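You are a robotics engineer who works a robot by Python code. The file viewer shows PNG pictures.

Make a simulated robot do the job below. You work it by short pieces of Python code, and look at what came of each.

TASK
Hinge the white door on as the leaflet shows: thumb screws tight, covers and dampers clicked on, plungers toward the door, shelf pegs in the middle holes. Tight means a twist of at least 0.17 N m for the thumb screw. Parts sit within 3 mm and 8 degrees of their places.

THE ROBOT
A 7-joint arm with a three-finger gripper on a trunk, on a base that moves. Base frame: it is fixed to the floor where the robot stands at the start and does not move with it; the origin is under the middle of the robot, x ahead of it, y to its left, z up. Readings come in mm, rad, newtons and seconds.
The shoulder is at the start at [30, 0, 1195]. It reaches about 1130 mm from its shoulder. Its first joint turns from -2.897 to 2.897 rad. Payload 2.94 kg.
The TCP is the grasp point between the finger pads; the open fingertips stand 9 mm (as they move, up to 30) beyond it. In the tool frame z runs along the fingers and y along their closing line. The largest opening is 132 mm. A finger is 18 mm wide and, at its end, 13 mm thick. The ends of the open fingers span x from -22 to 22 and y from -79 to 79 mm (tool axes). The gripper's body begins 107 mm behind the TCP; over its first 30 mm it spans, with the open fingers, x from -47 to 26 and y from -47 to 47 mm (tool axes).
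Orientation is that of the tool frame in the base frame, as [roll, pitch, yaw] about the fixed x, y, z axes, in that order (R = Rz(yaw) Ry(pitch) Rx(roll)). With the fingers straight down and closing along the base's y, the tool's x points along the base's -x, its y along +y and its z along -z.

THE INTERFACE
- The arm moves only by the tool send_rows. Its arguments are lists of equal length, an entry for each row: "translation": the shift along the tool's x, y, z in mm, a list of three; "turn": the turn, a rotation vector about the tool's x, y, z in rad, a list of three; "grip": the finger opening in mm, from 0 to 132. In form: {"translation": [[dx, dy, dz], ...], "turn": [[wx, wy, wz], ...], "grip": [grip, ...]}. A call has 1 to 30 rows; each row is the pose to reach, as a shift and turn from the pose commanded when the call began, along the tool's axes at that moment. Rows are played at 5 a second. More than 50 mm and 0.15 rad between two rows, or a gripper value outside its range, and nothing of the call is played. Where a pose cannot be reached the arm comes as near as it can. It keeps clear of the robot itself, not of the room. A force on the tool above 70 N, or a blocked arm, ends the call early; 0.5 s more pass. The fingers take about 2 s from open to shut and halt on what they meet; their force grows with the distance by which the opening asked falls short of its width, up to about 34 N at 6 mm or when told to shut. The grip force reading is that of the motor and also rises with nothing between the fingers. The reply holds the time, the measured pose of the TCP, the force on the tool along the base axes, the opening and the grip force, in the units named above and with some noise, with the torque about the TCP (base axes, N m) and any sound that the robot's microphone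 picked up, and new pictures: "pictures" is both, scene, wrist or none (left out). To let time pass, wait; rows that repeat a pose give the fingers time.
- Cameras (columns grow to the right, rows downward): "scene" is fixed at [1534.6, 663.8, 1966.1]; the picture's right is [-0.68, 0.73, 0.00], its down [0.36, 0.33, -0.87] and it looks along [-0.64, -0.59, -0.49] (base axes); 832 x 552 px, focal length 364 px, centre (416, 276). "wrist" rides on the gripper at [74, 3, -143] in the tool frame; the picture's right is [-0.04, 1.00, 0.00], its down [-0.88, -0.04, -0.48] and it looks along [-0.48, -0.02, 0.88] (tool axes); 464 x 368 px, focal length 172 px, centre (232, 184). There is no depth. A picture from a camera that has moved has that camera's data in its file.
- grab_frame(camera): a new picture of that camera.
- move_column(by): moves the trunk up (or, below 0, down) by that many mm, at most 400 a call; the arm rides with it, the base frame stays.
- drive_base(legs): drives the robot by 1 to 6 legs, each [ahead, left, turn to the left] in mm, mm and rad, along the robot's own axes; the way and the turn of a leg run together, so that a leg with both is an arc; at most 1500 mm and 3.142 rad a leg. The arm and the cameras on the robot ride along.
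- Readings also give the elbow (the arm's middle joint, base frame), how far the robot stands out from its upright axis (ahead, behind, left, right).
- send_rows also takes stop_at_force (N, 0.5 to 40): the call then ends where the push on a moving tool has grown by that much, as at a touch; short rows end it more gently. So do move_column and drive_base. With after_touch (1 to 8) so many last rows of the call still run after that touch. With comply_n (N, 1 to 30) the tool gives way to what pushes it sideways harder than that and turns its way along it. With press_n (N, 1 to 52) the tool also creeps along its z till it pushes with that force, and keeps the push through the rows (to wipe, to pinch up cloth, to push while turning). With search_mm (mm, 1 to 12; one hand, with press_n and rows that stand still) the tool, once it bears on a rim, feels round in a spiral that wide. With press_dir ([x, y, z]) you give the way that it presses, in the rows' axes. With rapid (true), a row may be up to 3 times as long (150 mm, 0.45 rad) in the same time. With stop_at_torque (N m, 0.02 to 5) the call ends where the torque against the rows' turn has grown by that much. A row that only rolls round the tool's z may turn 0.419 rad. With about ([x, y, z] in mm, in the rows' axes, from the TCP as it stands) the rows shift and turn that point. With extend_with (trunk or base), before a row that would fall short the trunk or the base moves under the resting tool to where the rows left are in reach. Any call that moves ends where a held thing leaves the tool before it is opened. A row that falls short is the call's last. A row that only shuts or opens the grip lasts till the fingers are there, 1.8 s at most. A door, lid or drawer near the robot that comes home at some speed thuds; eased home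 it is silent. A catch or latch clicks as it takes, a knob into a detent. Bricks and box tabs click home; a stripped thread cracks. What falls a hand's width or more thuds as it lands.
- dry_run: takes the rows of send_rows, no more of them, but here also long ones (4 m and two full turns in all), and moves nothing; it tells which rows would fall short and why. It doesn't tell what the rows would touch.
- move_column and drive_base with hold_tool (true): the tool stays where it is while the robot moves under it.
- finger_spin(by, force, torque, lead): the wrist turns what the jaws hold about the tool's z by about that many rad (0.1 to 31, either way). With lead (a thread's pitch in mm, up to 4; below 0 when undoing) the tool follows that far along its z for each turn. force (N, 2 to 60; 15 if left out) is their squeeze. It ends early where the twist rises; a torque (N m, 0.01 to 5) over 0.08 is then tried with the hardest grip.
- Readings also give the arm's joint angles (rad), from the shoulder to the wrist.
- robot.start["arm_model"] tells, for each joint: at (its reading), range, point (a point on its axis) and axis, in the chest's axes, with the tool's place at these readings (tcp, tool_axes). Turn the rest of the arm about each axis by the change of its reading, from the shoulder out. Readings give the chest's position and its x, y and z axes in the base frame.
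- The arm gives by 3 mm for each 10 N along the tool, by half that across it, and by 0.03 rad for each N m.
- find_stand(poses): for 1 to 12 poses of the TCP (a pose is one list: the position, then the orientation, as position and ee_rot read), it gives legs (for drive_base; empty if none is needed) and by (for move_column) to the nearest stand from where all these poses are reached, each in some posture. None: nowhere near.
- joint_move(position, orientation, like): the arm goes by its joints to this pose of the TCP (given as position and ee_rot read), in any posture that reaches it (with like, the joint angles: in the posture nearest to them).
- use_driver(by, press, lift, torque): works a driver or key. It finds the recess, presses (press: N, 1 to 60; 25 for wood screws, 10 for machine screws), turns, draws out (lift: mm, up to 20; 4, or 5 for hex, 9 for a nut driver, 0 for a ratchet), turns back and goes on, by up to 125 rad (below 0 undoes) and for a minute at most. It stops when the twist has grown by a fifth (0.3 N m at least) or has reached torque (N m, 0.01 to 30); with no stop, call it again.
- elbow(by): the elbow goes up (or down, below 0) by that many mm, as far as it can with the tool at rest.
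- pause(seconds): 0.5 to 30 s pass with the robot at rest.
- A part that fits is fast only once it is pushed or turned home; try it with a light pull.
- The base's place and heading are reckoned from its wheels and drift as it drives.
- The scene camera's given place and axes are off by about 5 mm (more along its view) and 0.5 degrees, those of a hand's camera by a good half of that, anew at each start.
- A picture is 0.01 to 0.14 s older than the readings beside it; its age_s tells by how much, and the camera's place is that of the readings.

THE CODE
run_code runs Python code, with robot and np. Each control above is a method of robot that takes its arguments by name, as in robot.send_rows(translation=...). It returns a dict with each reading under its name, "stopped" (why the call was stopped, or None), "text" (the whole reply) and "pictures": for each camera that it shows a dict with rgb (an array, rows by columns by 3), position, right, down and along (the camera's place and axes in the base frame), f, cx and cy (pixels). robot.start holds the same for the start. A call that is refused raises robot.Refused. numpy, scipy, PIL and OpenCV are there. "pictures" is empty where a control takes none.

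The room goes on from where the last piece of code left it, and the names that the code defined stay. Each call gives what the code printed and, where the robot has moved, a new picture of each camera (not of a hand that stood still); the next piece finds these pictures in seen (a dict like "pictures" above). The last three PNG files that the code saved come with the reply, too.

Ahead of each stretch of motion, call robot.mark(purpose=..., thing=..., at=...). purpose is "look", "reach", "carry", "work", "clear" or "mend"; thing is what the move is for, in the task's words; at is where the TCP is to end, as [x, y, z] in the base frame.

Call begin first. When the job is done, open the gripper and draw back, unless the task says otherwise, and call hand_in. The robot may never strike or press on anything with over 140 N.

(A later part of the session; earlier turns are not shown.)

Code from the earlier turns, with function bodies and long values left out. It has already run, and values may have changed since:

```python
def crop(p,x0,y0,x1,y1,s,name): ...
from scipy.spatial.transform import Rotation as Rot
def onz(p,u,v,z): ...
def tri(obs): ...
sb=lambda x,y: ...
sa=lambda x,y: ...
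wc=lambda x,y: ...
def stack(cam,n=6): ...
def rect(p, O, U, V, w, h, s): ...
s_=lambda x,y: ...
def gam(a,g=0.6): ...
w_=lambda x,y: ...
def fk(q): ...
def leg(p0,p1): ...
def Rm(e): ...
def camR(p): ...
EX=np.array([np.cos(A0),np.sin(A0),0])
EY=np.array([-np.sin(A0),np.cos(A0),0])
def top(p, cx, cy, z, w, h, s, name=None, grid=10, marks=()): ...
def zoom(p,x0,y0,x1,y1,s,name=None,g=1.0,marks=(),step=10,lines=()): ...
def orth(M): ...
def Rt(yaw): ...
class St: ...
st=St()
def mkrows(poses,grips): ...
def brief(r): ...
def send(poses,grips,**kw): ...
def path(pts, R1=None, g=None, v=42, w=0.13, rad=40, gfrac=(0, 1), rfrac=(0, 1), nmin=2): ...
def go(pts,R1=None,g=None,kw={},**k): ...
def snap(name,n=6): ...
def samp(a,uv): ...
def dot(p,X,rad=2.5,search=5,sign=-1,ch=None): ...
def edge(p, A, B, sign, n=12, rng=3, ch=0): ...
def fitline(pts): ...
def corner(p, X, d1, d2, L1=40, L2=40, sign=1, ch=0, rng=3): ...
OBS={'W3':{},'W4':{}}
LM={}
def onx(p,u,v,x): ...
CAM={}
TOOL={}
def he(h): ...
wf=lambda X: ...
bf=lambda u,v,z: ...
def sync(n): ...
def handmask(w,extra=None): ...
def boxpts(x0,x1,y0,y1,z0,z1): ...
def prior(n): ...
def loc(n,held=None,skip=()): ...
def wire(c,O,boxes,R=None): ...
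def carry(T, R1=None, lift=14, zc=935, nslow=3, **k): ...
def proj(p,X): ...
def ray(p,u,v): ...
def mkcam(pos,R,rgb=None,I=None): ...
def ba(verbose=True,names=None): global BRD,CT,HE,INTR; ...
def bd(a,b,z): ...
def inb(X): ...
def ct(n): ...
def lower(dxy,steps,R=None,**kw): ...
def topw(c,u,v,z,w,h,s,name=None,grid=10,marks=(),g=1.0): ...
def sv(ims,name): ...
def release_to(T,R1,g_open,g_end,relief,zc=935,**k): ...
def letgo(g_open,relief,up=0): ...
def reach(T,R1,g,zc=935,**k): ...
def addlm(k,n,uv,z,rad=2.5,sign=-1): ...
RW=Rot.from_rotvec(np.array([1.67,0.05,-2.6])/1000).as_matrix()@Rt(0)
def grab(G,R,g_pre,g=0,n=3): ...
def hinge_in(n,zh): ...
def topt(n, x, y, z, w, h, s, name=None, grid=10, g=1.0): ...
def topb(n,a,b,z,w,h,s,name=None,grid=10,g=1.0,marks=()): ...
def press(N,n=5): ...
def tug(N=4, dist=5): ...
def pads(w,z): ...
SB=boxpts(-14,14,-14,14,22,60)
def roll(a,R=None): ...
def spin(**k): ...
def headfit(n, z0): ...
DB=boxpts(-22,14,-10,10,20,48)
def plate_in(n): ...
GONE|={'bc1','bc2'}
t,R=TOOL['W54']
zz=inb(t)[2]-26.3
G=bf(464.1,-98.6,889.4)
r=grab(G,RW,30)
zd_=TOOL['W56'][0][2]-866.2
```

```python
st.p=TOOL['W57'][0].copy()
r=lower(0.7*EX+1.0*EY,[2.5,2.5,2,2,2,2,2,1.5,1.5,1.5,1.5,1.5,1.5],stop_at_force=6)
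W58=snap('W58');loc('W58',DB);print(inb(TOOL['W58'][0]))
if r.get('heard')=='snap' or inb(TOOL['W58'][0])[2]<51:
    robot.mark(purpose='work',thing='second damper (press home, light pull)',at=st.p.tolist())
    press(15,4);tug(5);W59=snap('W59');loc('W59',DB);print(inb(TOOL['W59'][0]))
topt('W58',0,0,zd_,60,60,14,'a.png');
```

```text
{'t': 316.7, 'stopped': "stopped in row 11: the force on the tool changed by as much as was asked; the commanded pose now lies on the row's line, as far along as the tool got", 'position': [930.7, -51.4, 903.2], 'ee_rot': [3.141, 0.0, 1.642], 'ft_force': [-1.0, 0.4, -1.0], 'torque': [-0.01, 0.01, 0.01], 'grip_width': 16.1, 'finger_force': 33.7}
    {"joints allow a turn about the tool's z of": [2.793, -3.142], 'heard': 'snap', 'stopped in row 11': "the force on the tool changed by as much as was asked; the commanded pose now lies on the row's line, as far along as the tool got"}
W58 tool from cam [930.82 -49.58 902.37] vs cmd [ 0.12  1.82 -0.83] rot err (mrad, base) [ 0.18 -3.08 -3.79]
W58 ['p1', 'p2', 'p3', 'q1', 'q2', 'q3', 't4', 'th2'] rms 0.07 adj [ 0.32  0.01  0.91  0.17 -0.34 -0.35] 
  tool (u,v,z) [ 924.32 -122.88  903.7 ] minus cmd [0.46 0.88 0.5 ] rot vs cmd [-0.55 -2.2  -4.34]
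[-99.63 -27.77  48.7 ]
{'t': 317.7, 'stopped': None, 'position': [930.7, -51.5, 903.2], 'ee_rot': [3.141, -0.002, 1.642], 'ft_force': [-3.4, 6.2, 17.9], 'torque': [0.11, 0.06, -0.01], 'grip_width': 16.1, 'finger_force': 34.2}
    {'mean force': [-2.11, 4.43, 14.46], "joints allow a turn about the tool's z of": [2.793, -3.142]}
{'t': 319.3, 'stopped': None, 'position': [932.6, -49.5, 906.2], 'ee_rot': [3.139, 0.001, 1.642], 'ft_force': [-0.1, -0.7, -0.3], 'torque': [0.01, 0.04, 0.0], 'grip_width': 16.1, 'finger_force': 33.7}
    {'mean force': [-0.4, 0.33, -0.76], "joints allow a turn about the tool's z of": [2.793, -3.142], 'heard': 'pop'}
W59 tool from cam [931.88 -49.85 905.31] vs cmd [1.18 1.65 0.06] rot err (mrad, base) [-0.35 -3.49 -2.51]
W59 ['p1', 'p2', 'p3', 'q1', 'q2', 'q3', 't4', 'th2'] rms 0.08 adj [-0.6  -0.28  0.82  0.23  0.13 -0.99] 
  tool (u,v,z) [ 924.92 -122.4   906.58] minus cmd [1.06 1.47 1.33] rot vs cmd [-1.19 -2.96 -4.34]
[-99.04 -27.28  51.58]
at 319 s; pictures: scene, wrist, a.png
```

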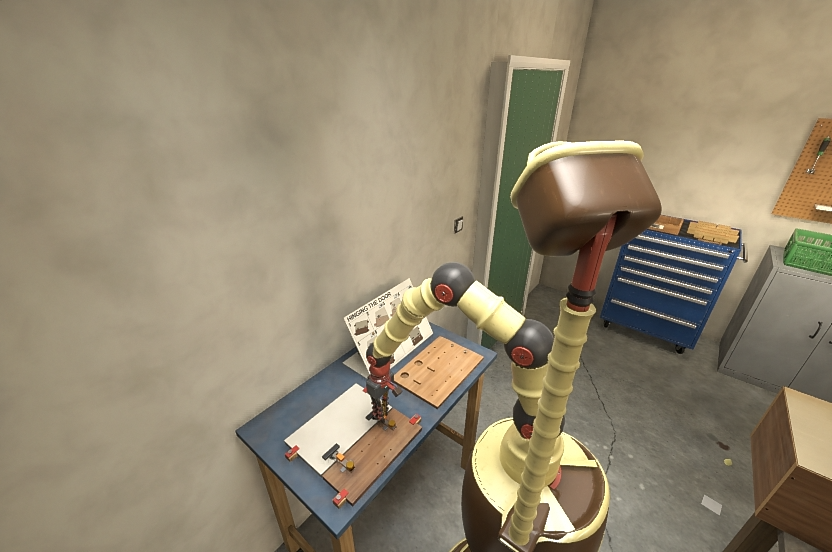

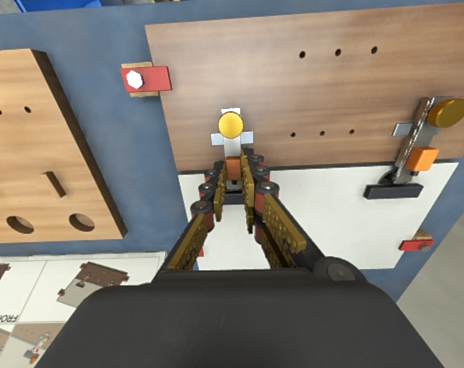

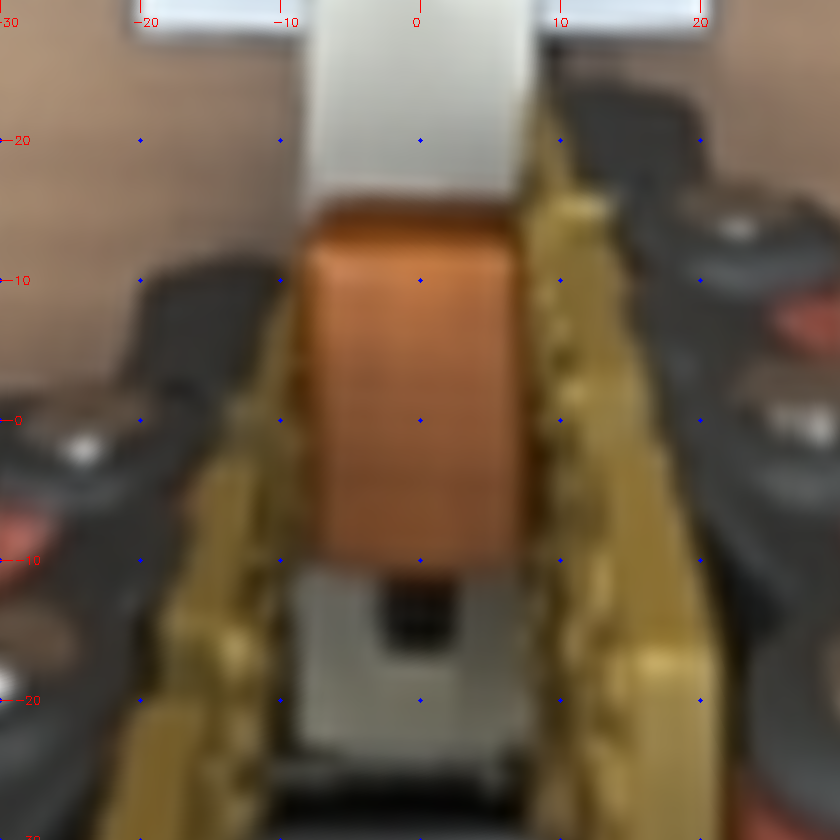

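```python
st.p=TOOL['W59'][0].copy()
robot.mark(purpose='mend',thing='second damper (lift clear, click on again)',at=bd(-99.7,-27.8,48.7).tolist())
send([(bd(-99.4,-27.6,z),RW) for z in(54,58,60)],[0]*3)
W60=snap('W60');loc('W60',DB);z=inb(TOOL['W60'][0]);print(z)
st.p=TOOL['W60'][0].copy()
r=lower((-99.7-z[0])*EX+(-27.8-z[1])*EY,[1.5,2,2,2,2,1.5,1.5,1.5,1.5,1.5,1.5],stop_at_force=6)
W61=snap('W61');loc('W61',DB);print(inb(TOOL['W61'][0]))
topt('W61',0,0,zd_,60,60,14,'a.png');
```

```text
{'t': 320.2, 'stopped': None, 'position': [930.8, -50.0, 915.0], 'ee_rot': [3.139, 0.0, 1.642], 'ft_force': [0.4, 0.5, 0.0], 'torque': [-0.01, 0.0, -0.02], 'grip_width': 16.1, 'finger_force': 34.1}
    {"joints allow a turn about the tool's z of": [2.793, -3.142]}
W60 tool from cam [931.37 -49.86 914.67] vs cmd [ 0.06  0.44 -0.34] rot err (mrad, base) [ 1.68 -5.15 -1.77]
W60 ['p1', 'p2', 'p3', 'q1', 'q2', 'q3', 't4', 'th1', 'th2'] rms 0.08 adj [-0.36  0.37  0.03 -0.38  0.08 -0.95] 
  tool (u,v,z) [ 924.03 -121.93  914.86] minus cmd [-0.53  0.78 -0.14] rot vs cmd [-0.28 -3.81 -3.93]
[-99.93 -26.82  59.86]
{'t': 322.4, 'stopped': "stopped in row 9: the force on the tool changed by as much as was asked; the commanded pose now lies on the row's line, as far along as the tool got", 'position': [929.7, -50.8, 903.7], 'ee_rot': [3.141, 0.0, 1.642], 'ft_force': [-1.4, 0.0, -1.7], 'torque': [0.01, 0.06, 0.0], 'grip_width': 16.1, 'finger_force': 34.2}
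    {"joints allow a turn about the tool's z of": [2.793, -3.142], 'heard': 'snap', 'stopped in row 9': "the force on the tool changed by as much as was asked; the commanded pose now lies on the row's line, as far along as the tool got"}
W61 tool from cam [930.86 -50.35 904.61] vs cmd [1.16 0.45 0.91] rot err (mrad, base) [-1.72 -1.97 -3.9 ]
W61 ['p1', 'p2', 'p3', 'q1', 'q2', 'q3', 't4', 'th2'] rms 0.07 adj [ 0.78  0.11 -0.36  0.62 -1.14 -0.19] 
  tool (u,v,z) [ 924.3  -122.86  903.79] minus cmd [1.38 0.23 0.09] rot vs cmd [-1.05 -2.44 -4.24]
[-99.66 -27.75  48.79]
at 322 s; pictures: scene, wrist, a.png
```

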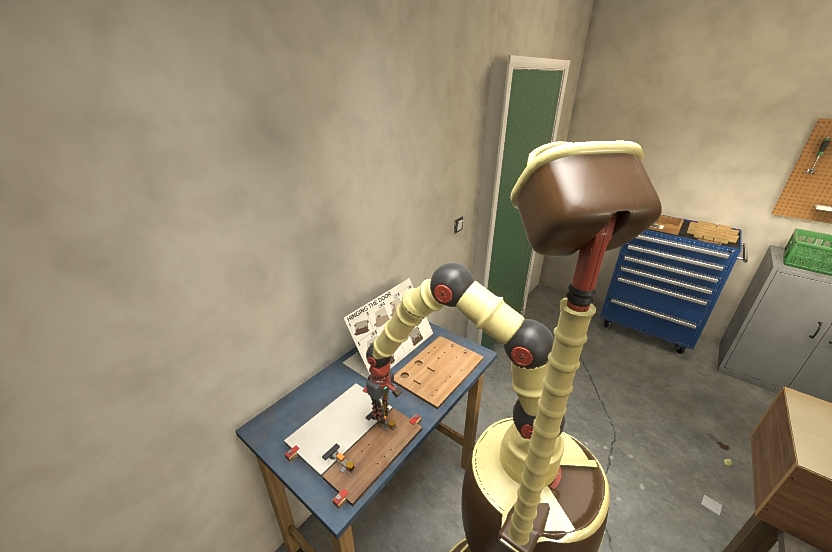

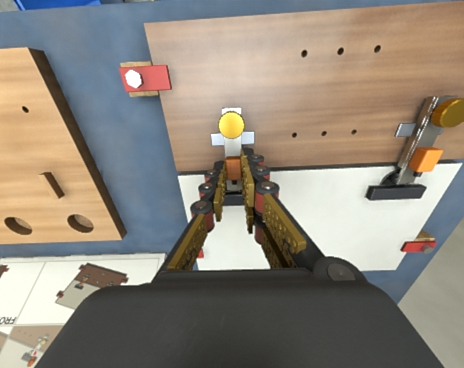

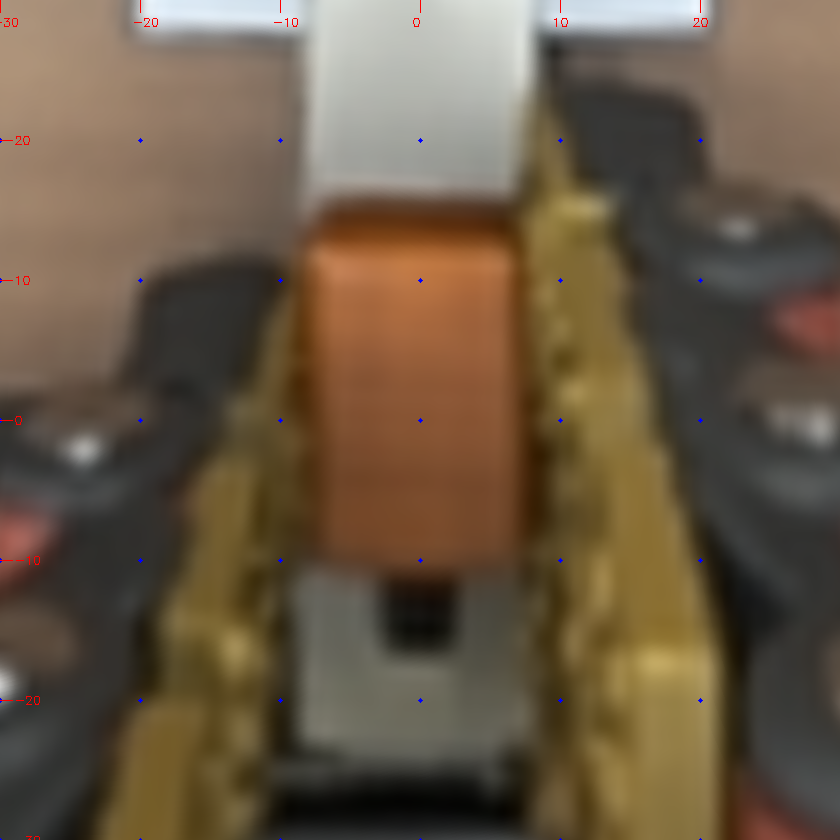

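```python
robot.mark(purpose='work',thing='second damper (press home, light pull)',at=st.p.tolist())
r=press(12,4);F=r['ft_force'][2]
z0=st.p.copy();st.p=z0-[0,0,.38*F]
r=send([(z0-[0,0,1.5],RW)]+[(z0+[0,0,.8],RW)]*4,[0]*5)
W62=snap('W62');loc('W62',DB);print(inb(TOOL['W62'][0]))
```

```text
{'t': 323.5, 'stopped': None, 'position': [929.8, -50.9, 903.7], 'ee_rot': [3.141, -0.002, 1.642], 'ft_force': [-2.6, 5.6, 12.2], 'torque': [0.13, 0.06, 0.0], 'grip_width': 16.1, 'finger_force': 33.6}
    {'mean force': [-1.8, 4.01, 11.57], "joints allow a turn about the tool's z of": [2.793, -3.142]}
{'t': 324.6, 'stopped': None, 'position': [929.7, -50.9, 903.7], 'ee_rot': [3.139, -0.002, 1.642], 'ft_force': [0.8, 2.6, -0.3], 'torque': [0.01, -0.01, 0.02], 'grip_width': 16.1, 'finger_force': 33.9}
    {'mean force': [0.61, 3.37, 0.13], "joints allow a turn about the tool's z of": [2.793, -3.142]}
W62 tool from cam [930.89 -50.45 904.51] vs cmd [1.09 0.45 0.01] rot err (mrad, base) [-0.32 -2.8  -3.75]
W62 ['p1', 'p2', 'p3', 'q1', 'q2', 'q3', 't4', 'th2'] rms 0.05 adj [ 0.66  0.16 -0.28  0.57 -0.96 -0.18] 
  tool (u,v,z) [ 924.18 -122.9   903.82] minus cmd [ 1.18  0.29 -0.68] rot vs cmd [ 0.67 -3.6  -4.16]
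[-99.77 -27.79  48.82]
at 325 s; pictures: scene, wrist
```

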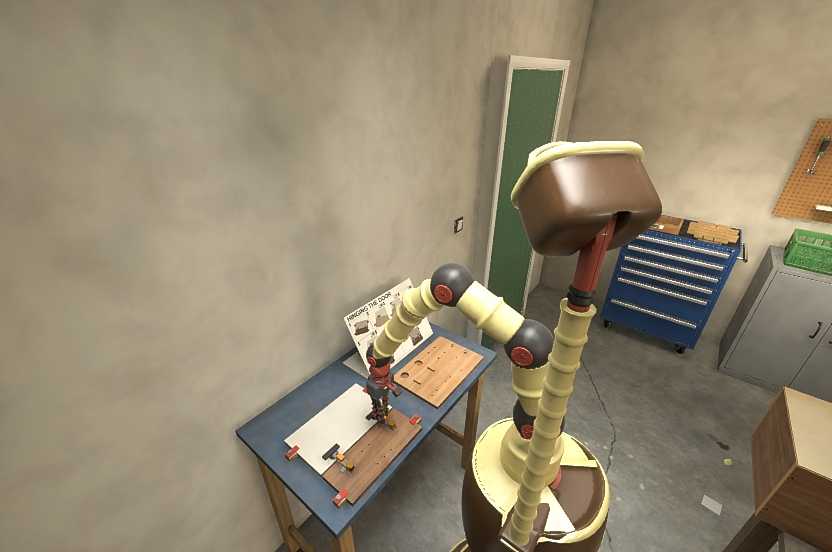

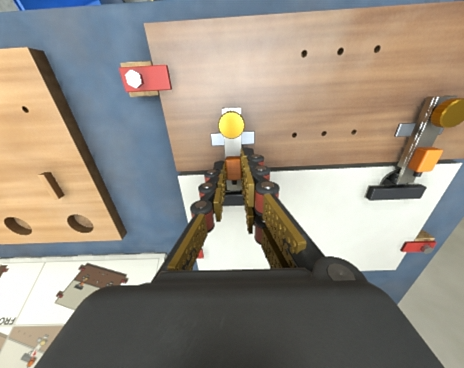

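```python
p=st.p+[0,0.3,0.9]
r=send([(p,RW)]*3,[0]*3)
W63=snap('W63');loc('W63',DB);print(inb(TOOL['W63'][0]))
```

```text
{'t': 325.3, 'stopped': None, 'position': [929.7, -50.8, 903.7], 'ee_rot': [3.139, 0.0, 1.642], 'ft_force': [-1.3, 0.6, -4.4], 'torque': [-0.03, 0.02, 0.0], 'grip_width': 16.1, 'finger_force': 34.0}
    {'mean force': [-0.26, 0.48, -3.41], "joints allow a turn about the tool's z of": [2.793, -3.142]}
W63 tool from cam [930.88 -50.42 904.59] vs cmd [ 1.08  0.18 -0.81] rot err (mrad, base) [-1.49 -2.21 -4.02]
W63 ['p1', 'p2', 'p3', 'q1', 'q2', 'q3', 't4', 'th2'] rms 0.06 adj [ 0.71  0.13 -0.3   0.61 -0.63 -0.24] 
  tool (u,v,z) [ 924.24 -122.87  903.85] minus cmd [ 1.21  0.02 -1.55] rot vs cmd [-0.87 -3.05 -4.35]
[-99.71 -27.76  48.84]
at 325 s; pictures: scene, wrist
```

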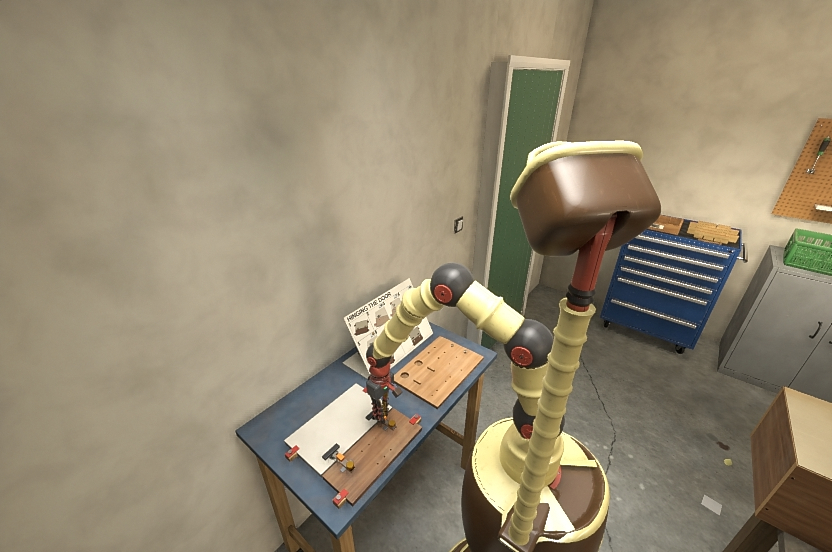

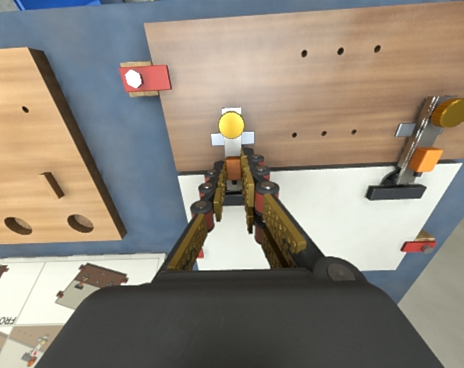

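```python
st.p=TOOL['W63'][0]+[0,0,1.6]
robot.mark(purpose='clear',thing='second damper',at=(st.p-[0,0,1.6]).tolist())
r=letgo(27,-1.6)
G=bf(414.0,-154,889.0)
robot.mark(purpose='reach',thing='shelf peg',at=G.tolist())
st.R=Rot.from_rotvec(np.array([0,-2.5,-2.5])/1000).as_matrix()@RW
reach(G+[0,0,16],RW,26,zc=948)
W64=snap('W64');loc('W64')
topw(CAM['W64'],420,-130,865.3,70,110,9,'a.png');
```

```text
{'t': 326.2, 'stopped': None, 'position': [930.9, -51.7, 903.8], 'ee_rot': [3.141, 0.0, 1.642], 'ft_force': [-0.1, -1.3, -0.5], 'torque': [-0.02, 0.01, 0.04], 'grip_width': 26.9, 'finger_force': 0.2}
    {"joints allow a turn about the tool's z of": [2.793, -3.142]}
{'t': 330.5, 'stopped': None, 'position': [425.1, -123.2, 906.0], 'ee_rot': [-3.142, 0.001, 1.65], 'ft_force': [0.2, -0.2, 0.8], 'torque': [-0.01, 0.0, 0.01], 'grip_width': 27.3, 'finger_force': 0.1}
    {"joints allow a turn about the tool's z of": [3.665, -2.269]}
W64 tool from cam [ 425.9  -122.76  906.37] vs cmd [ 1.16 -1.48  1.37] rot err (mrad, base) [ 0.12 -1.21  6.34]
W64 ['tc2', 'ts1', 'th3', 'th4', 'td1', 'ts2'] rms 0.49 adj [-0.19 -0.33  0.2   0.98 -1.04  0.82] 
  tool (u,v,z) [ 414.4  -156.08  906.39] minus cmd [ 0.4  -2.08  1.39] rot vs cmd [-0.28 -1.92  5.88]
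at 331 s; pictures: scene, wrist, a.png
```

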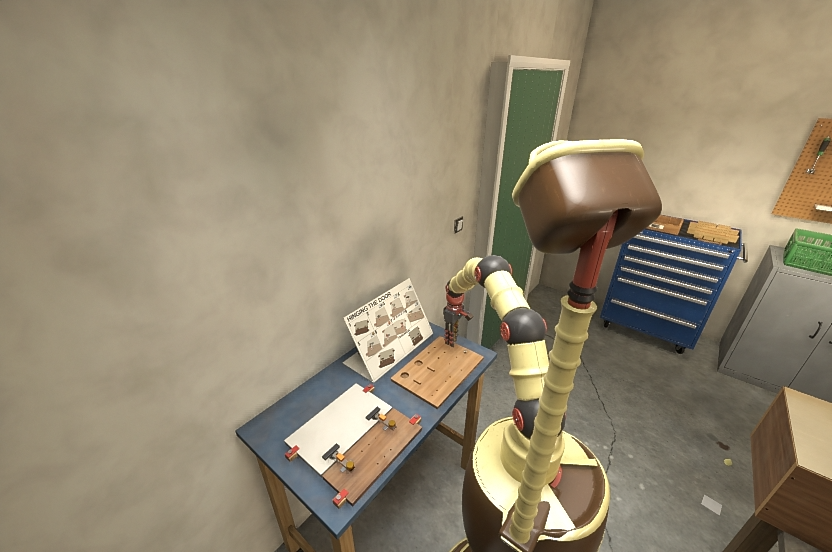

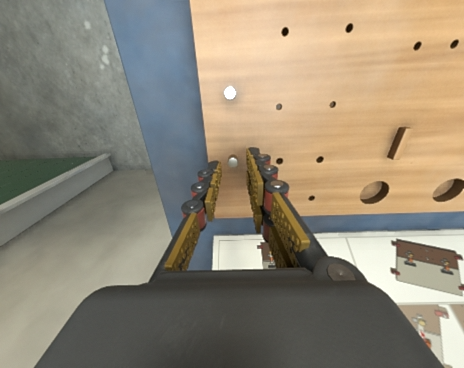

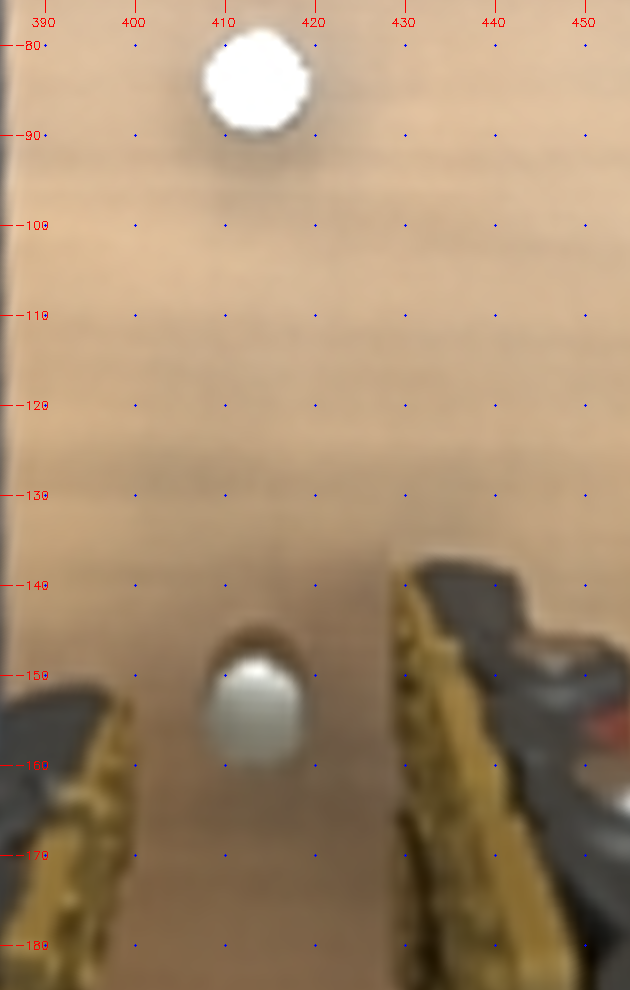

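```python
st.p=TOOL['W64'][0].copy()
G=bf(412.9,-154.2,888.6)
r=grab(G,RW,26)
GB=boxpts(-8,8,-8,8,20,48)
W65=snap('W65');loc('W65',GB)
zp=TOOL['W65'][0][2]-865.3;print(zp)
topt('W65',0,0,zp,50,50,16,'a.png',g=.8);
```

```text
{'t': 332.7, 'stopped': None, 'position': [423.9, -122.6, 887.6], 'ee_rot': [3.14, 0.0, 1.65], 'ft_force': [0.3, -0.2, 0.2], 'torque': [-0.01, 0.0, 0.0], 'grip_width': 11.1, 'finger_force': 33.5}
    {'mean force': [0.17, -0.09, 0.14], "joints allow a turn about the tool's z of": [3.665, -2.269]}
W65 tool from cam [ 424.56 -122.7   887.04] vs cmd [ 0.9  -1.15 -1.56] rot err (mrad, base) [ 1.9  -1.93  5.71]
W65 ['tc1', 'tc2', 'ts1', 'th3', 'td1', 'ts2'] rms 0.53 adj [-0.96  0.33  0.25  2.34 -1.63 -1.36] 
  tool (u,v,z) [ 412.45 -154.94  887.57] minus cmd [-0.45 -0.74 -1.03] rot vs cmd [ 2.51 -3.42  3.39]
22.27244386287009
at 333 s; pictures: scene, wrist, a.png
```

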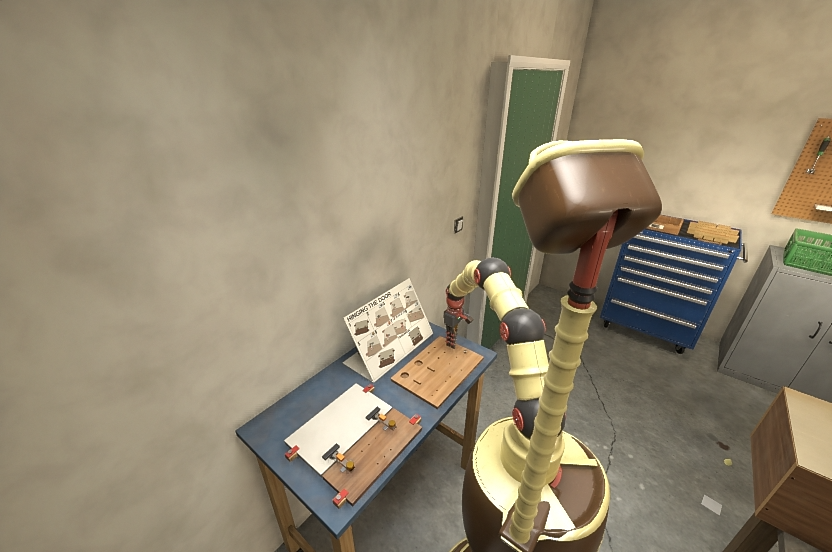

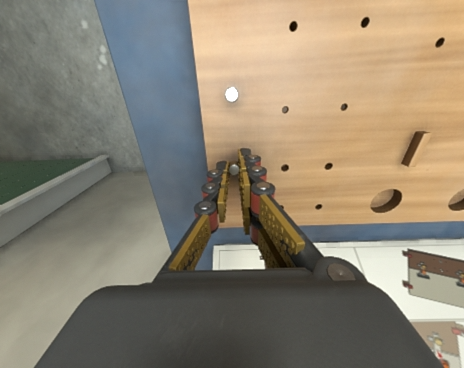

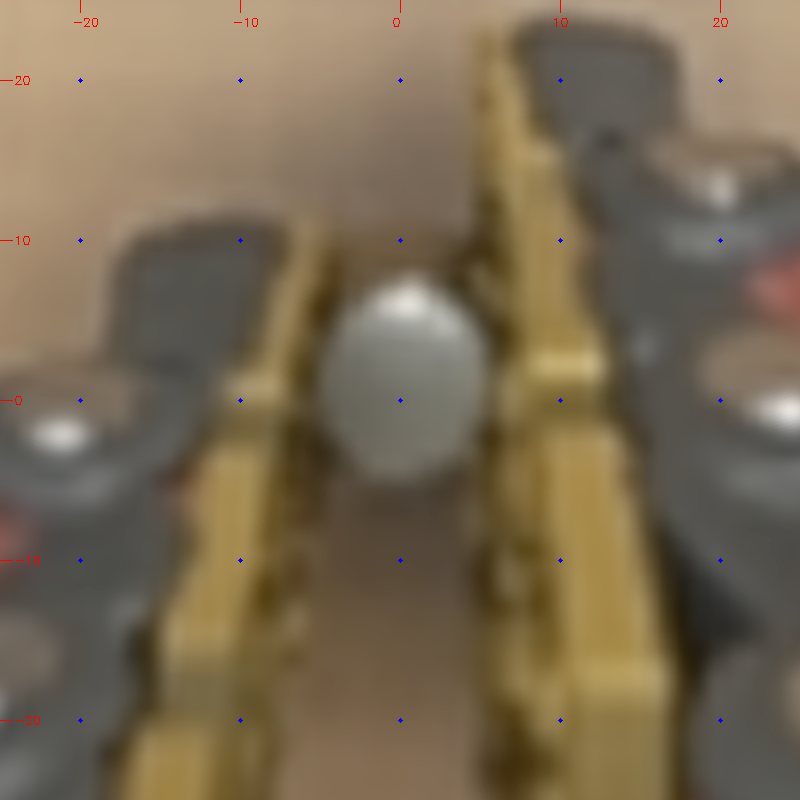

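```python
OBS.pop('W64');OBS.pop('W65')
st.p=TOOL['W65'][0].copy();GONE.add('p2')
T=bd(-0.3,-0.9,34.4)
robot.mark(purpose='carry',thing='shelf peg',at=T.tolist())
carry(T+[0,0,18],lift=16,zc=948)
W66=snap('W66');loc('W66',GB);t,R=TOOL['W66'];print(inb(t),inb(t+R@[0.9,0.25,44]))
topt('W66',0,0,zp,50,50,16,'a.png',g=.8);
```

```text
{'t': 338.3, 'stopped': None, 'position': [1026.0, -15.0, 908.1], 'ee_rot': [-3.142, 0.0, 1.65], 'ft_force': [1.1, 0.3, 0.7], 'torque': [-0.03, 0.03, 0.03], 'grip_width': 10.1, 'finger_force': 33.8}
    {"joints allow a turn about the tool's z of": [2.618, -3.316]}
W66 tool from cam [1027.07  -13.7   907.54] vs cmd [-1.03  2.48  0.13] rot err (mrad, base) [ 0.56 -0.58  5.85]
W66 ['q1', 'q2', 'q3', 't4', 'd1'] rms 0.12 adj [ 0.58  0.37 -0.03 -0.42  0.41 -0.46] 
  tool (u,v,z) [1022.91  -93.97  907.78] minus cmd [-0.81  2.27  0.38] rot vs cmd [-0.95 -0.1   4.37]
[-1.11  1.37 52.78] [-0.86  2.3   8.78]
at 338 s; pictures: scene, wrist, a.png
```

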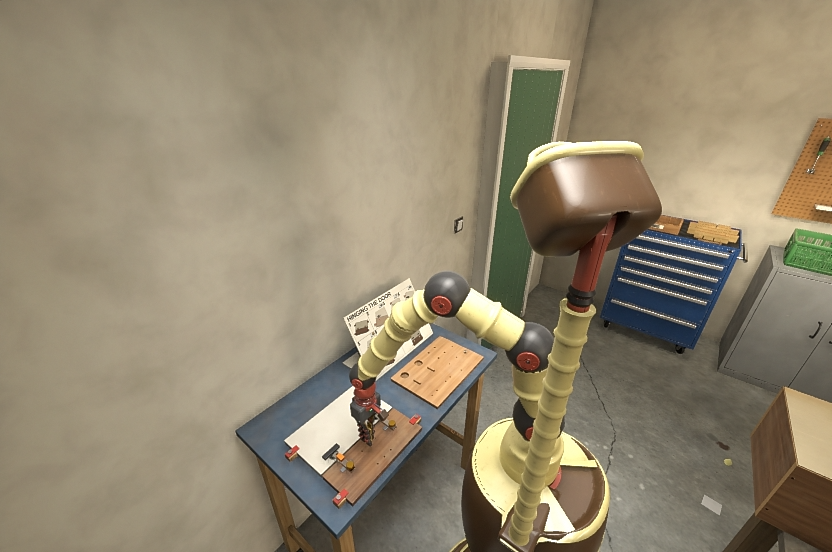

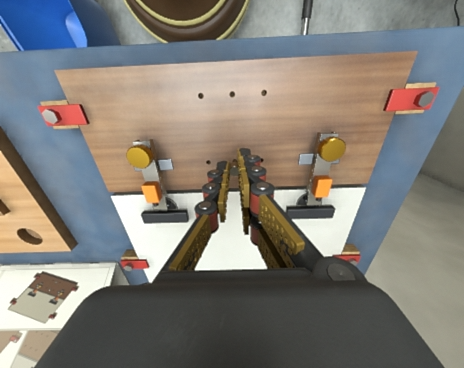

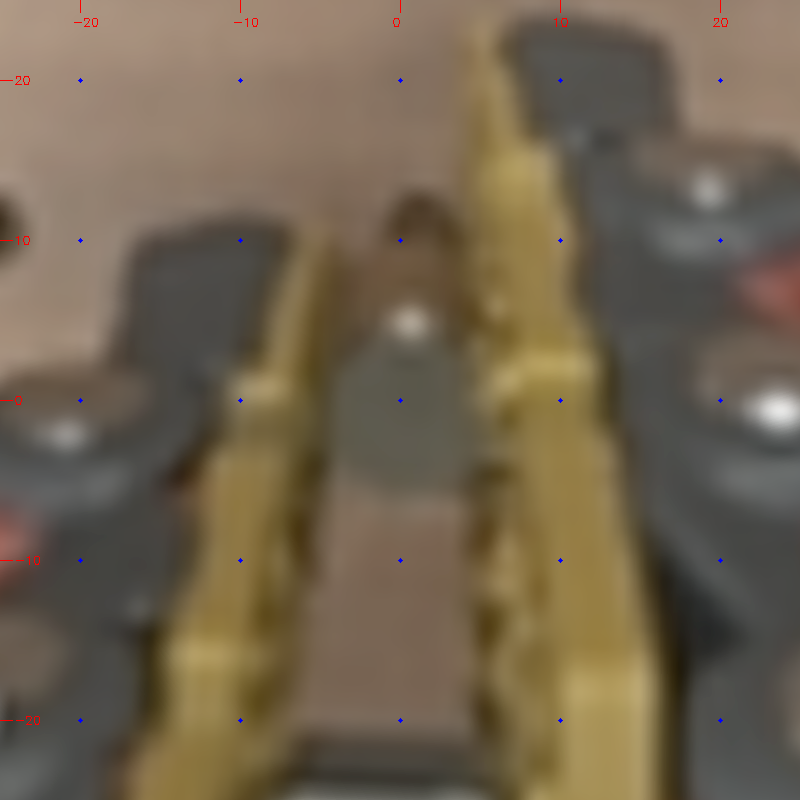

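```python
st.p=TOOL['W66'][0].copy()
r=lower(0.35*EX-1.1*EY,[2,2,2,2,2,2,2,1.5,1.5,1.5,1.5,1.5,1.5],stop_at_force=5)
W67=snap('W67');loc('W67',GB);t,R=TOOL['W67'];print(inb(t),inb(t+R@[-.3,0.75,34.4]))
topt('W67',0,0,zp,50,50,16,'a.png',g=.8);
```

```text
{'t': 341.1, 'stopped': "stopped in row 11: the force on the tool changed by as much as was asked; the commanded pose now lies on the row's line, as far along as the tool got", 'position': [1028.2, -15.7, 888.9], 'ee_rot': [-3.139, -0.004, 1.651], 'ft_force': [-2.3, 0.6, -0.5], 'torque': [0.0, 0.06, 0.0], 'grip_width': 10.1, 'finger_force': 34.0}
    {"joints allow a turn about the tool's z of": [2.618, -3.316], 'stopped in row 11': "the force on the tool changed by as much as was asked; the commanded pose now lies on the row's line, as far along as the tool got"}
W67 tool from cam [1028.21  -14.65  889.46] vs cmd [0.01 1.05 0.56] rot err (mrad, base) [1.57 0.69 7.49]
W67 ['q1', 'q2', 'q3', 't4', 'd1'] rms 0.23 adj [-0.06 -0.07 -0.35 -0.97  0.92 -1.22] 
  tool (u,v,z) [1023.83  -95.32  888.83] minus cmd [-0.02  0.45 -0.07] rot vs cmd [0.87 2.69 4.93]
[-0.19  0.02 33.83] [ 0.48 -0.18 -0.58]
at 341 s; pictures: scene, wrist, a.png
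```

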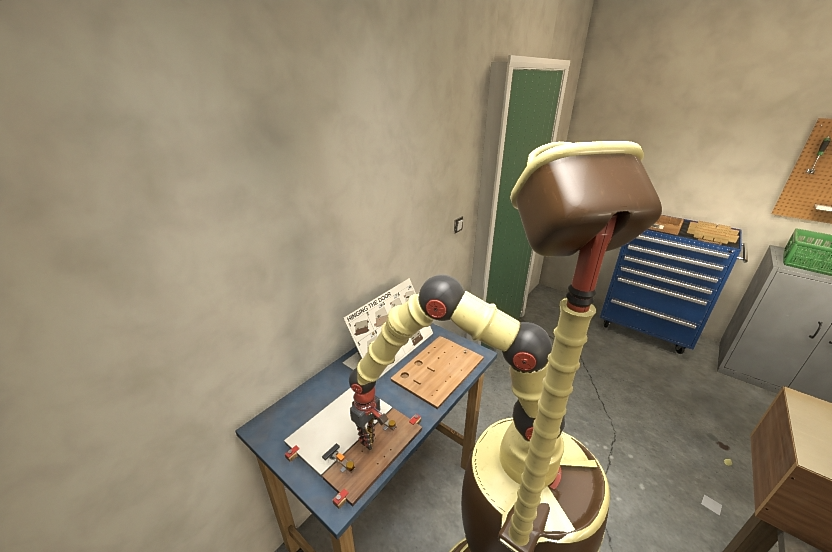

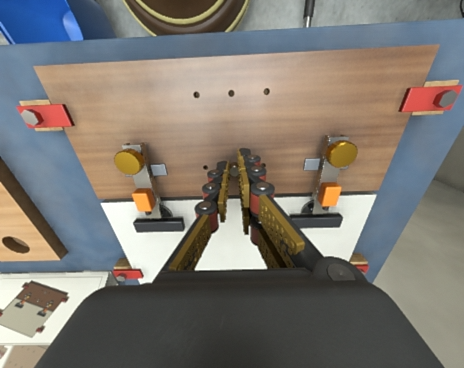

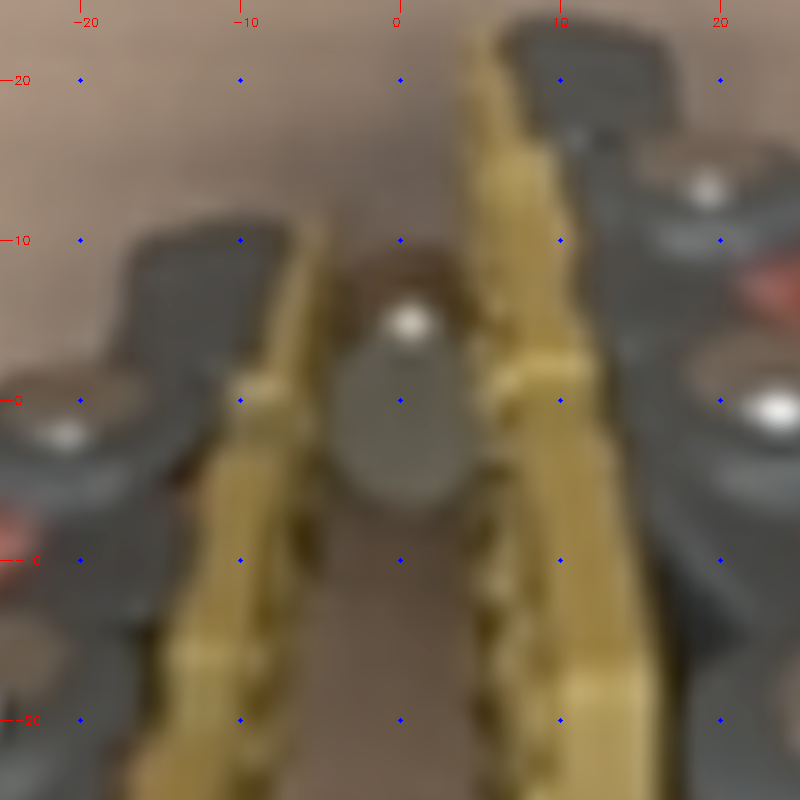

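```python
robot.mark(purpose='work',thing='shelf peg (press home)',at=st.p.tolist())
r=press(10,3);F=r['ft_force'][2]
W68=snap('W68');loc('W68',GB);print(inb(TOOL['W68'][0]))
st.p=TOOL['W68'][0]-[0,0,.39*F]
robot.mark(purpose='clear',thing='shelf peg',at=TOOL['W68'][0].tolist())
letgo(23,.36*F)
G=bf(413.2,-84.0,888.6)
robot.mark(purpose='reach',thing='second shelf peg',at=G.tolist())
reach(G+[0,0,16],RW,26,zc=945)
W69=snap('W69');loc('W69')
topw(CAM['W69'],414,-90,865.3,60,60,12,'a.png');
```

```text
{'t': 341.9, 'stopped': None, 'position': [1028.2, -15.7, 888.7], 'ee_rot': [-3.139, -0.002, 1.651], 'ft_force': [-2.9, 4.1, 11.7], 'torque': [0.09, 0.08, 0.0], 'grip_width': 10.1, 'finger_force': 33.7}
    {'mean force': [-2.43, 2.59, 8.99], "joints allow a turn about the tool's z of": [2.618, -3.316]}
W68 tool from cam [1028.29  -14.69  889.29] vs cmd [0.09 1.01 0.59] rot err (mrad, base) [-0.15  0.32  7.8 ]
W68 ['q1', 'q2', 'q3', 't4', 'd1'] rms 0.23 adj [-0.11  0.02 -0.28 -0.86  0.9  -1.11] 
  tool (u,v,z) [1023.83  -95.24  888.71] minus cmd [-0.02  0.53  0.01] rot vs cmd [-0.87  2.4   5.19]
[-0.19  0.1  33.71]
{'t': 343.0, 'stopped': None, 'position': [1028.5, -15.8, 888.4], 'ee_rot': [-3.139, -0.004, 1.651], 'ft_force': [-0.3, -0.6, -0.5], 'torque': [-0.02, 0.02, 0.0], 'grip_width': 22.6, 'finger_force': 0.0}
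    {"joints allow a turn about the tool's z of": [2.618, -3.316]}
{'t': 348.0, 'stopped': None, 'position': [418.2, -53.0, 906.2], 'ee_rot': [-3.141, -0.002, 1.651], 'ft_force': [-0.5, -0.2, 0.6], 'torque': [0.0, 0.01, 0.0], 'grip_width': 25.5, 'finger_force': 0.1}
    {"joints allow a turn about the tool's z of": [3.665, -2.094]}
W69 tool from cam [417.4  -52.09 906.78] vs cmd [-1.09 -0.54  2.18] rot err (mrad, base) [1.36 0.03 4.64]
W69 ['t2', 'ts1', 'th3', 'th4', 'td1', 'ts2'] rms 0.36 adj [ 0.26  0.05 -0.33  0.38 -0.77  1.17] 
  tool (u,v,z) [412.69 -84.91 906.16] minus cmd [-0.51 -0.91  1.56] rot vs cmd [ 1.19 -0.4   5.9 ]
at 348 s; pictures: scene, wrist, a.png
```

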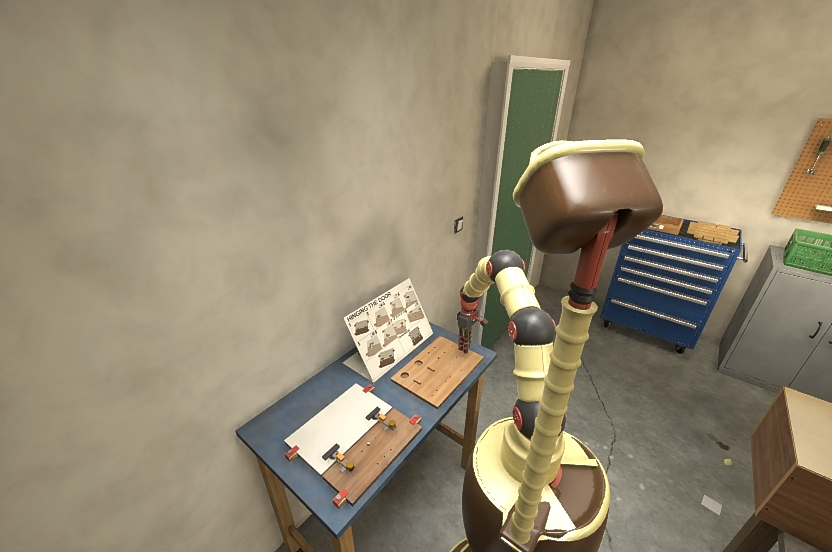

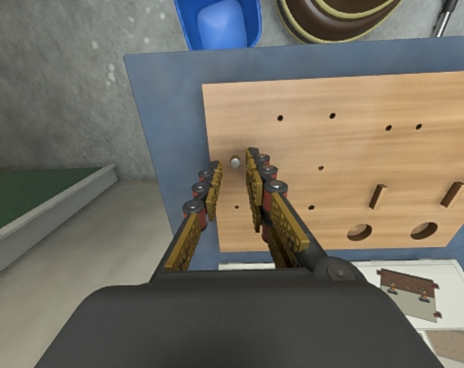

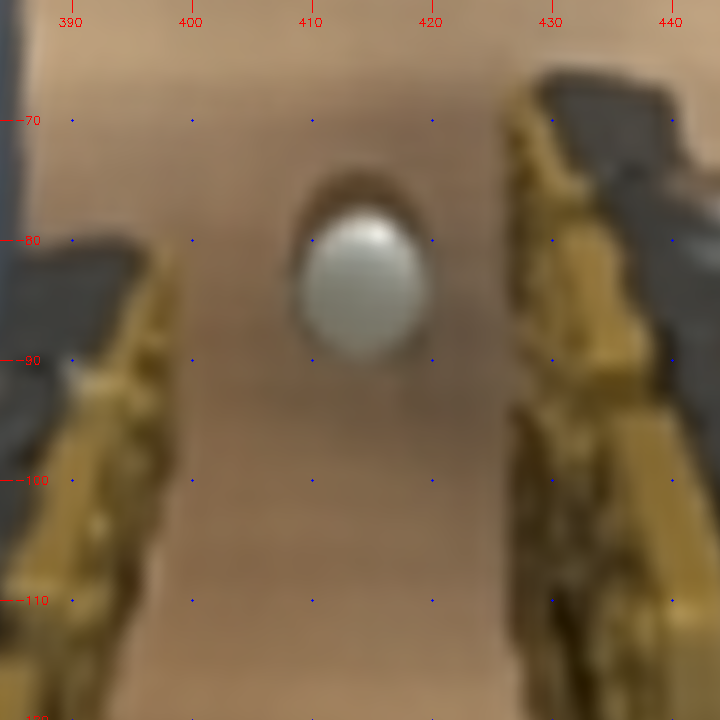

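```python
st.p=TOOL['W69'][0].copy()
G=bf(413.3,-83.6,888.8)
r=grab(G,RW,26)
W70=snap('W70');loc('W70',GB)
zp=TOOL['W70'][0][2]-865.3;print(zp)
assert 9<r['grip_width']<12.5 and r['finger_force']>25
st.p=TOOL['W70'][0].copy();GONE.add('q2')
T=bd(-0.7,72.2,zp+11.6)
robot.mark(purpose='carry',thing='second shelf peg',at=T.tolist())
carry(T+[0,0,18],lift=16,zc=945)
W71=snap('W71');loc('W71',GB);t,R=TOOL['W71'];print(inb(t),inb(t+R@[-.3,0.75,44]))
for k in('q1','q3'): print(k,inb(dot(CAM['W71'],LM[k],search=2.5)[1]))
topt('W71',0,0,zp,50,50,16,'a.png',g=.8)
topb('W71',0,72,0,90,50,14,'b.png',marks=[(-32,72),(0,72),(32,72)]);
```

```text
{'t': 350.2, 'stopped': None, 'position': [419.4, -52.4, 887.6], 'ee_rot': [3.14, -0.004, 1.653], 'ft_force': [-1.0, 0.6, 0.2], 'torque': [0.01, -0.03, 0.04], 'grip_width': 9.4, 'finger_force': 34.0}
    {'mean force': [-0.4, -0.13, -0.38], "joints allow a turn about the tool's z of": [3.665, -2.094]}
W70 tool from cam [418.35 -50.6  889.04] vs cmd [-0.21  0.54  0.24] rot err (mrad, base) [ 3.33 -1.76  4.57]
W70 ['t2', 'ts1', 'th3', 'th4', 'td1', 'ts2'] rms 0.40 adj [ 0.3   0.22 -0.53  0.59 -0.99  0.6 ] 
  tool (u,v,z) [413.9  -83.79 887.79] minus cmd [ 0.6  -0.19 -1.01] rot vs cmd [ 3.47 -2.53  6.29]
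22.487816141224812
{'t': 355.4, 'stopped': None, 'position': [1022.0, 56.7, 907.3], 'ee_rot': [3.141, -0.004, 1.653], 'ft_force': [0.5, 0.6, 0.0], 'torque': [0.01, 0.01, -0.02], 'grip_width': 9.4, 'finger_force': 33.8}
    {"joints allow a turn about the tool's z of": [2.618, -3.316]}
W71 tool from cam [1022.61   57.29  907.54] vs cmd [0.44 0.61 0.45] rot err (mrad, base) [ 3.23 -1.35  6.17]
W71 ['q1', 't4', 'd1'] rms 0.22 adj [ 0.65  0.52 -0.12  0.36 -0.35 -2.29] 
  tool (u,v,z) [1024.32  -22.37  907.3 ] minus cmd [0.84 0.77 0.21] rot vs cmd [ 3.16 -1.2   4.19]
[ 0.14 72.97 52.3 ] [ 0.96 72.88  8.3 ]
q1 [-32.21  71.93   0.  ]
q3 [33.16 72.05  0.  ]
at 355 s; pictures: scene, wrist, a.png, b.png
```

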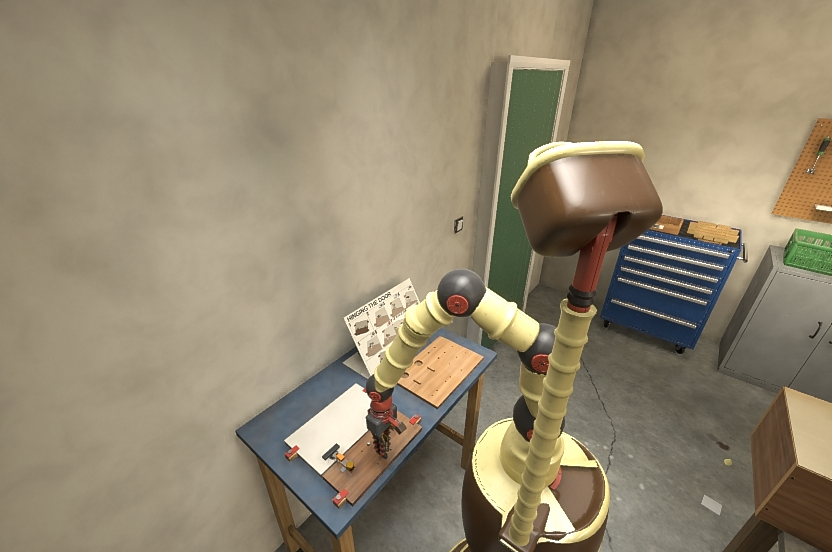

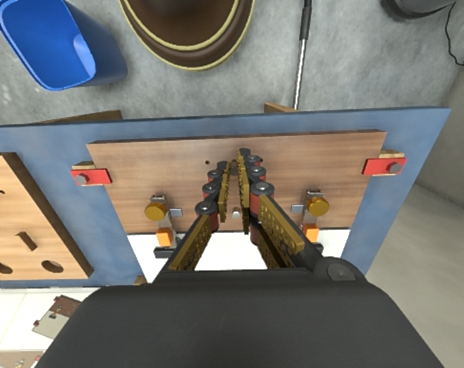

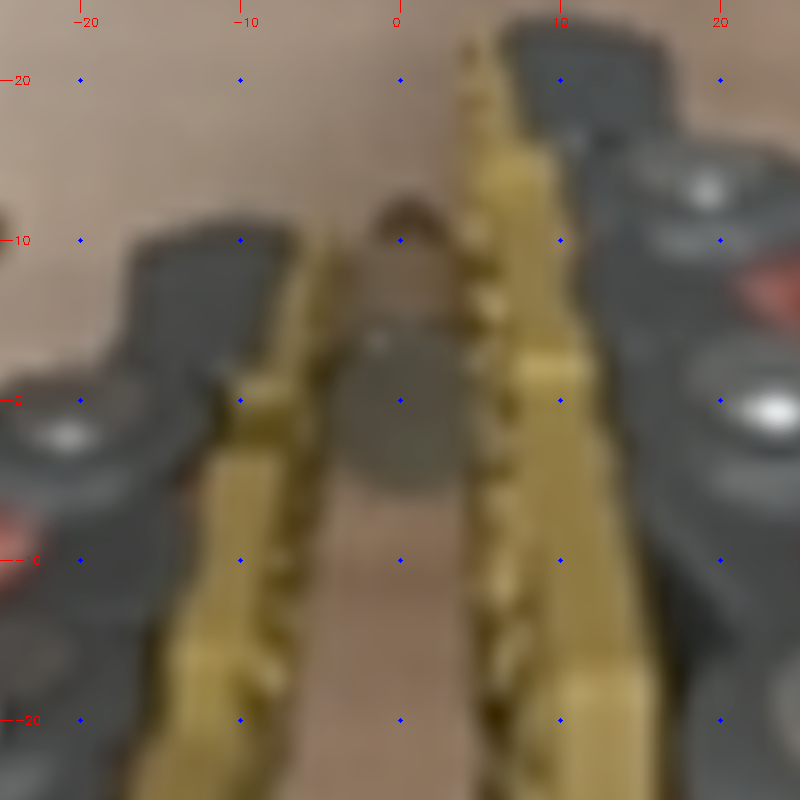

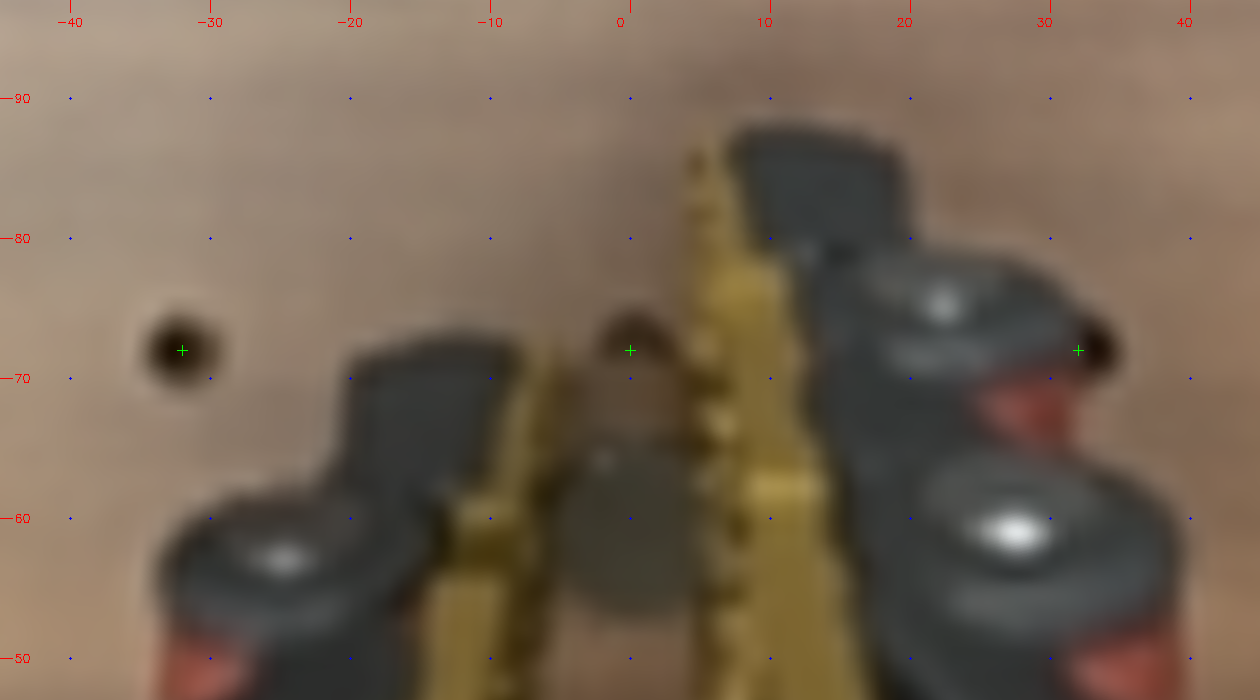

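```python
st.p=TOOL['W71'][0].copy()
r=lower(-0.7*EX-0.9*EY,[2,2,2,2,2,2,2,1.5,1.5,1.5,1.5,1.5,1.5],stop_at_force=5)
W72=snap('W72');loc('W72',GB);t,R=TOOL['W72'];print(inb(t),inb(t+R@[-.3,0.75,zp]))
if inb(t)[2]<36:
    robot.mark(purpose='work',thing='second shelf peg (press home)',at=st.p.tolist())
    r=press(10,3);W73=snap('W73');loc('W73',GB);print(inb(TOOL['W73'][0]))
topt('W72',0,0,zp,50,50,16,'a.png',g=.8);
```

```text
{'t': 358.4, 'stopped': "stopped in row 12: the force on the tool changed by as much as was asked; the commanded pose now lies on the row's line, as far along as the tool got", 'position': [1022.9, 57.6, 890.6], 'ee_rot': [3.141, -0.003, 1.653], 'ft_force': [-0.2, -0.6, 0.5], 'torque': [-0.01, 0.01, -0.03], 'grip_width': 9.4, 'finger_force': 33.9}
    {"joints allow a turn about the tool's z of": [2.618, -3.316], 'stopped in row 12': "the force on the tool changed by as much as was asked; the commanded pose now lies on the row's line, as far along as the tool got"}
W72 tool from cam [1022.92   57.12  889.93] vs cmd [ 0.02 -0.48 -0.67] rot err (mrad, base) [ 2.09 -0.83  6.02]
W72 ['d1'] rms 0.01 adj [-0.27  0.31 -0.11  0.16 -0.06 -0.53] 
  tool (u,v,z) [1024.03  -22.19  890.15] minus cmd [-0.25  0.09 -0.45] rot vs cmd [ 1.89 -0.68  5.89]
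[-0.16 73.15 35.15] [ 0.62 72.93 12.66]
{'t': 359.2, 'stopped': None, 'position': [1021.8, 56.6, 889.2], 'ee_rot': [3.141, -0.004, 1.653], 'ft_force': [-1.4, 2.1, 9.7], 'torque': [0.03, 0.02, 0.0], 'grip_width': 9.4, 'finger_force': 33.8}
    {'mean force': [-0.89, 1.75, 9.39], "joints allow a turn about the tool's z of": [2.618, -3.316]}
W73 tool from cam [1020.73   57.4   889.18] vs cmd [-1.07  0.8  -0.02] rot err (mrad, base) [ 2.66 -0.19  5.96]
W73 ['d1'] rms 0.00 adj [ 0.06 -0.09  0.05 -0.06  0.04  0.14] 
  tool (u,v,z) [1022.65  -22.85  889.25] minus cmd [-0.45  0.35  0.05] rot vs cmd [ 2.45 -0.22  6.52]
[-1.53 72.49 34.24]
at 359 s; pictures: scene, wrist, a.png
```

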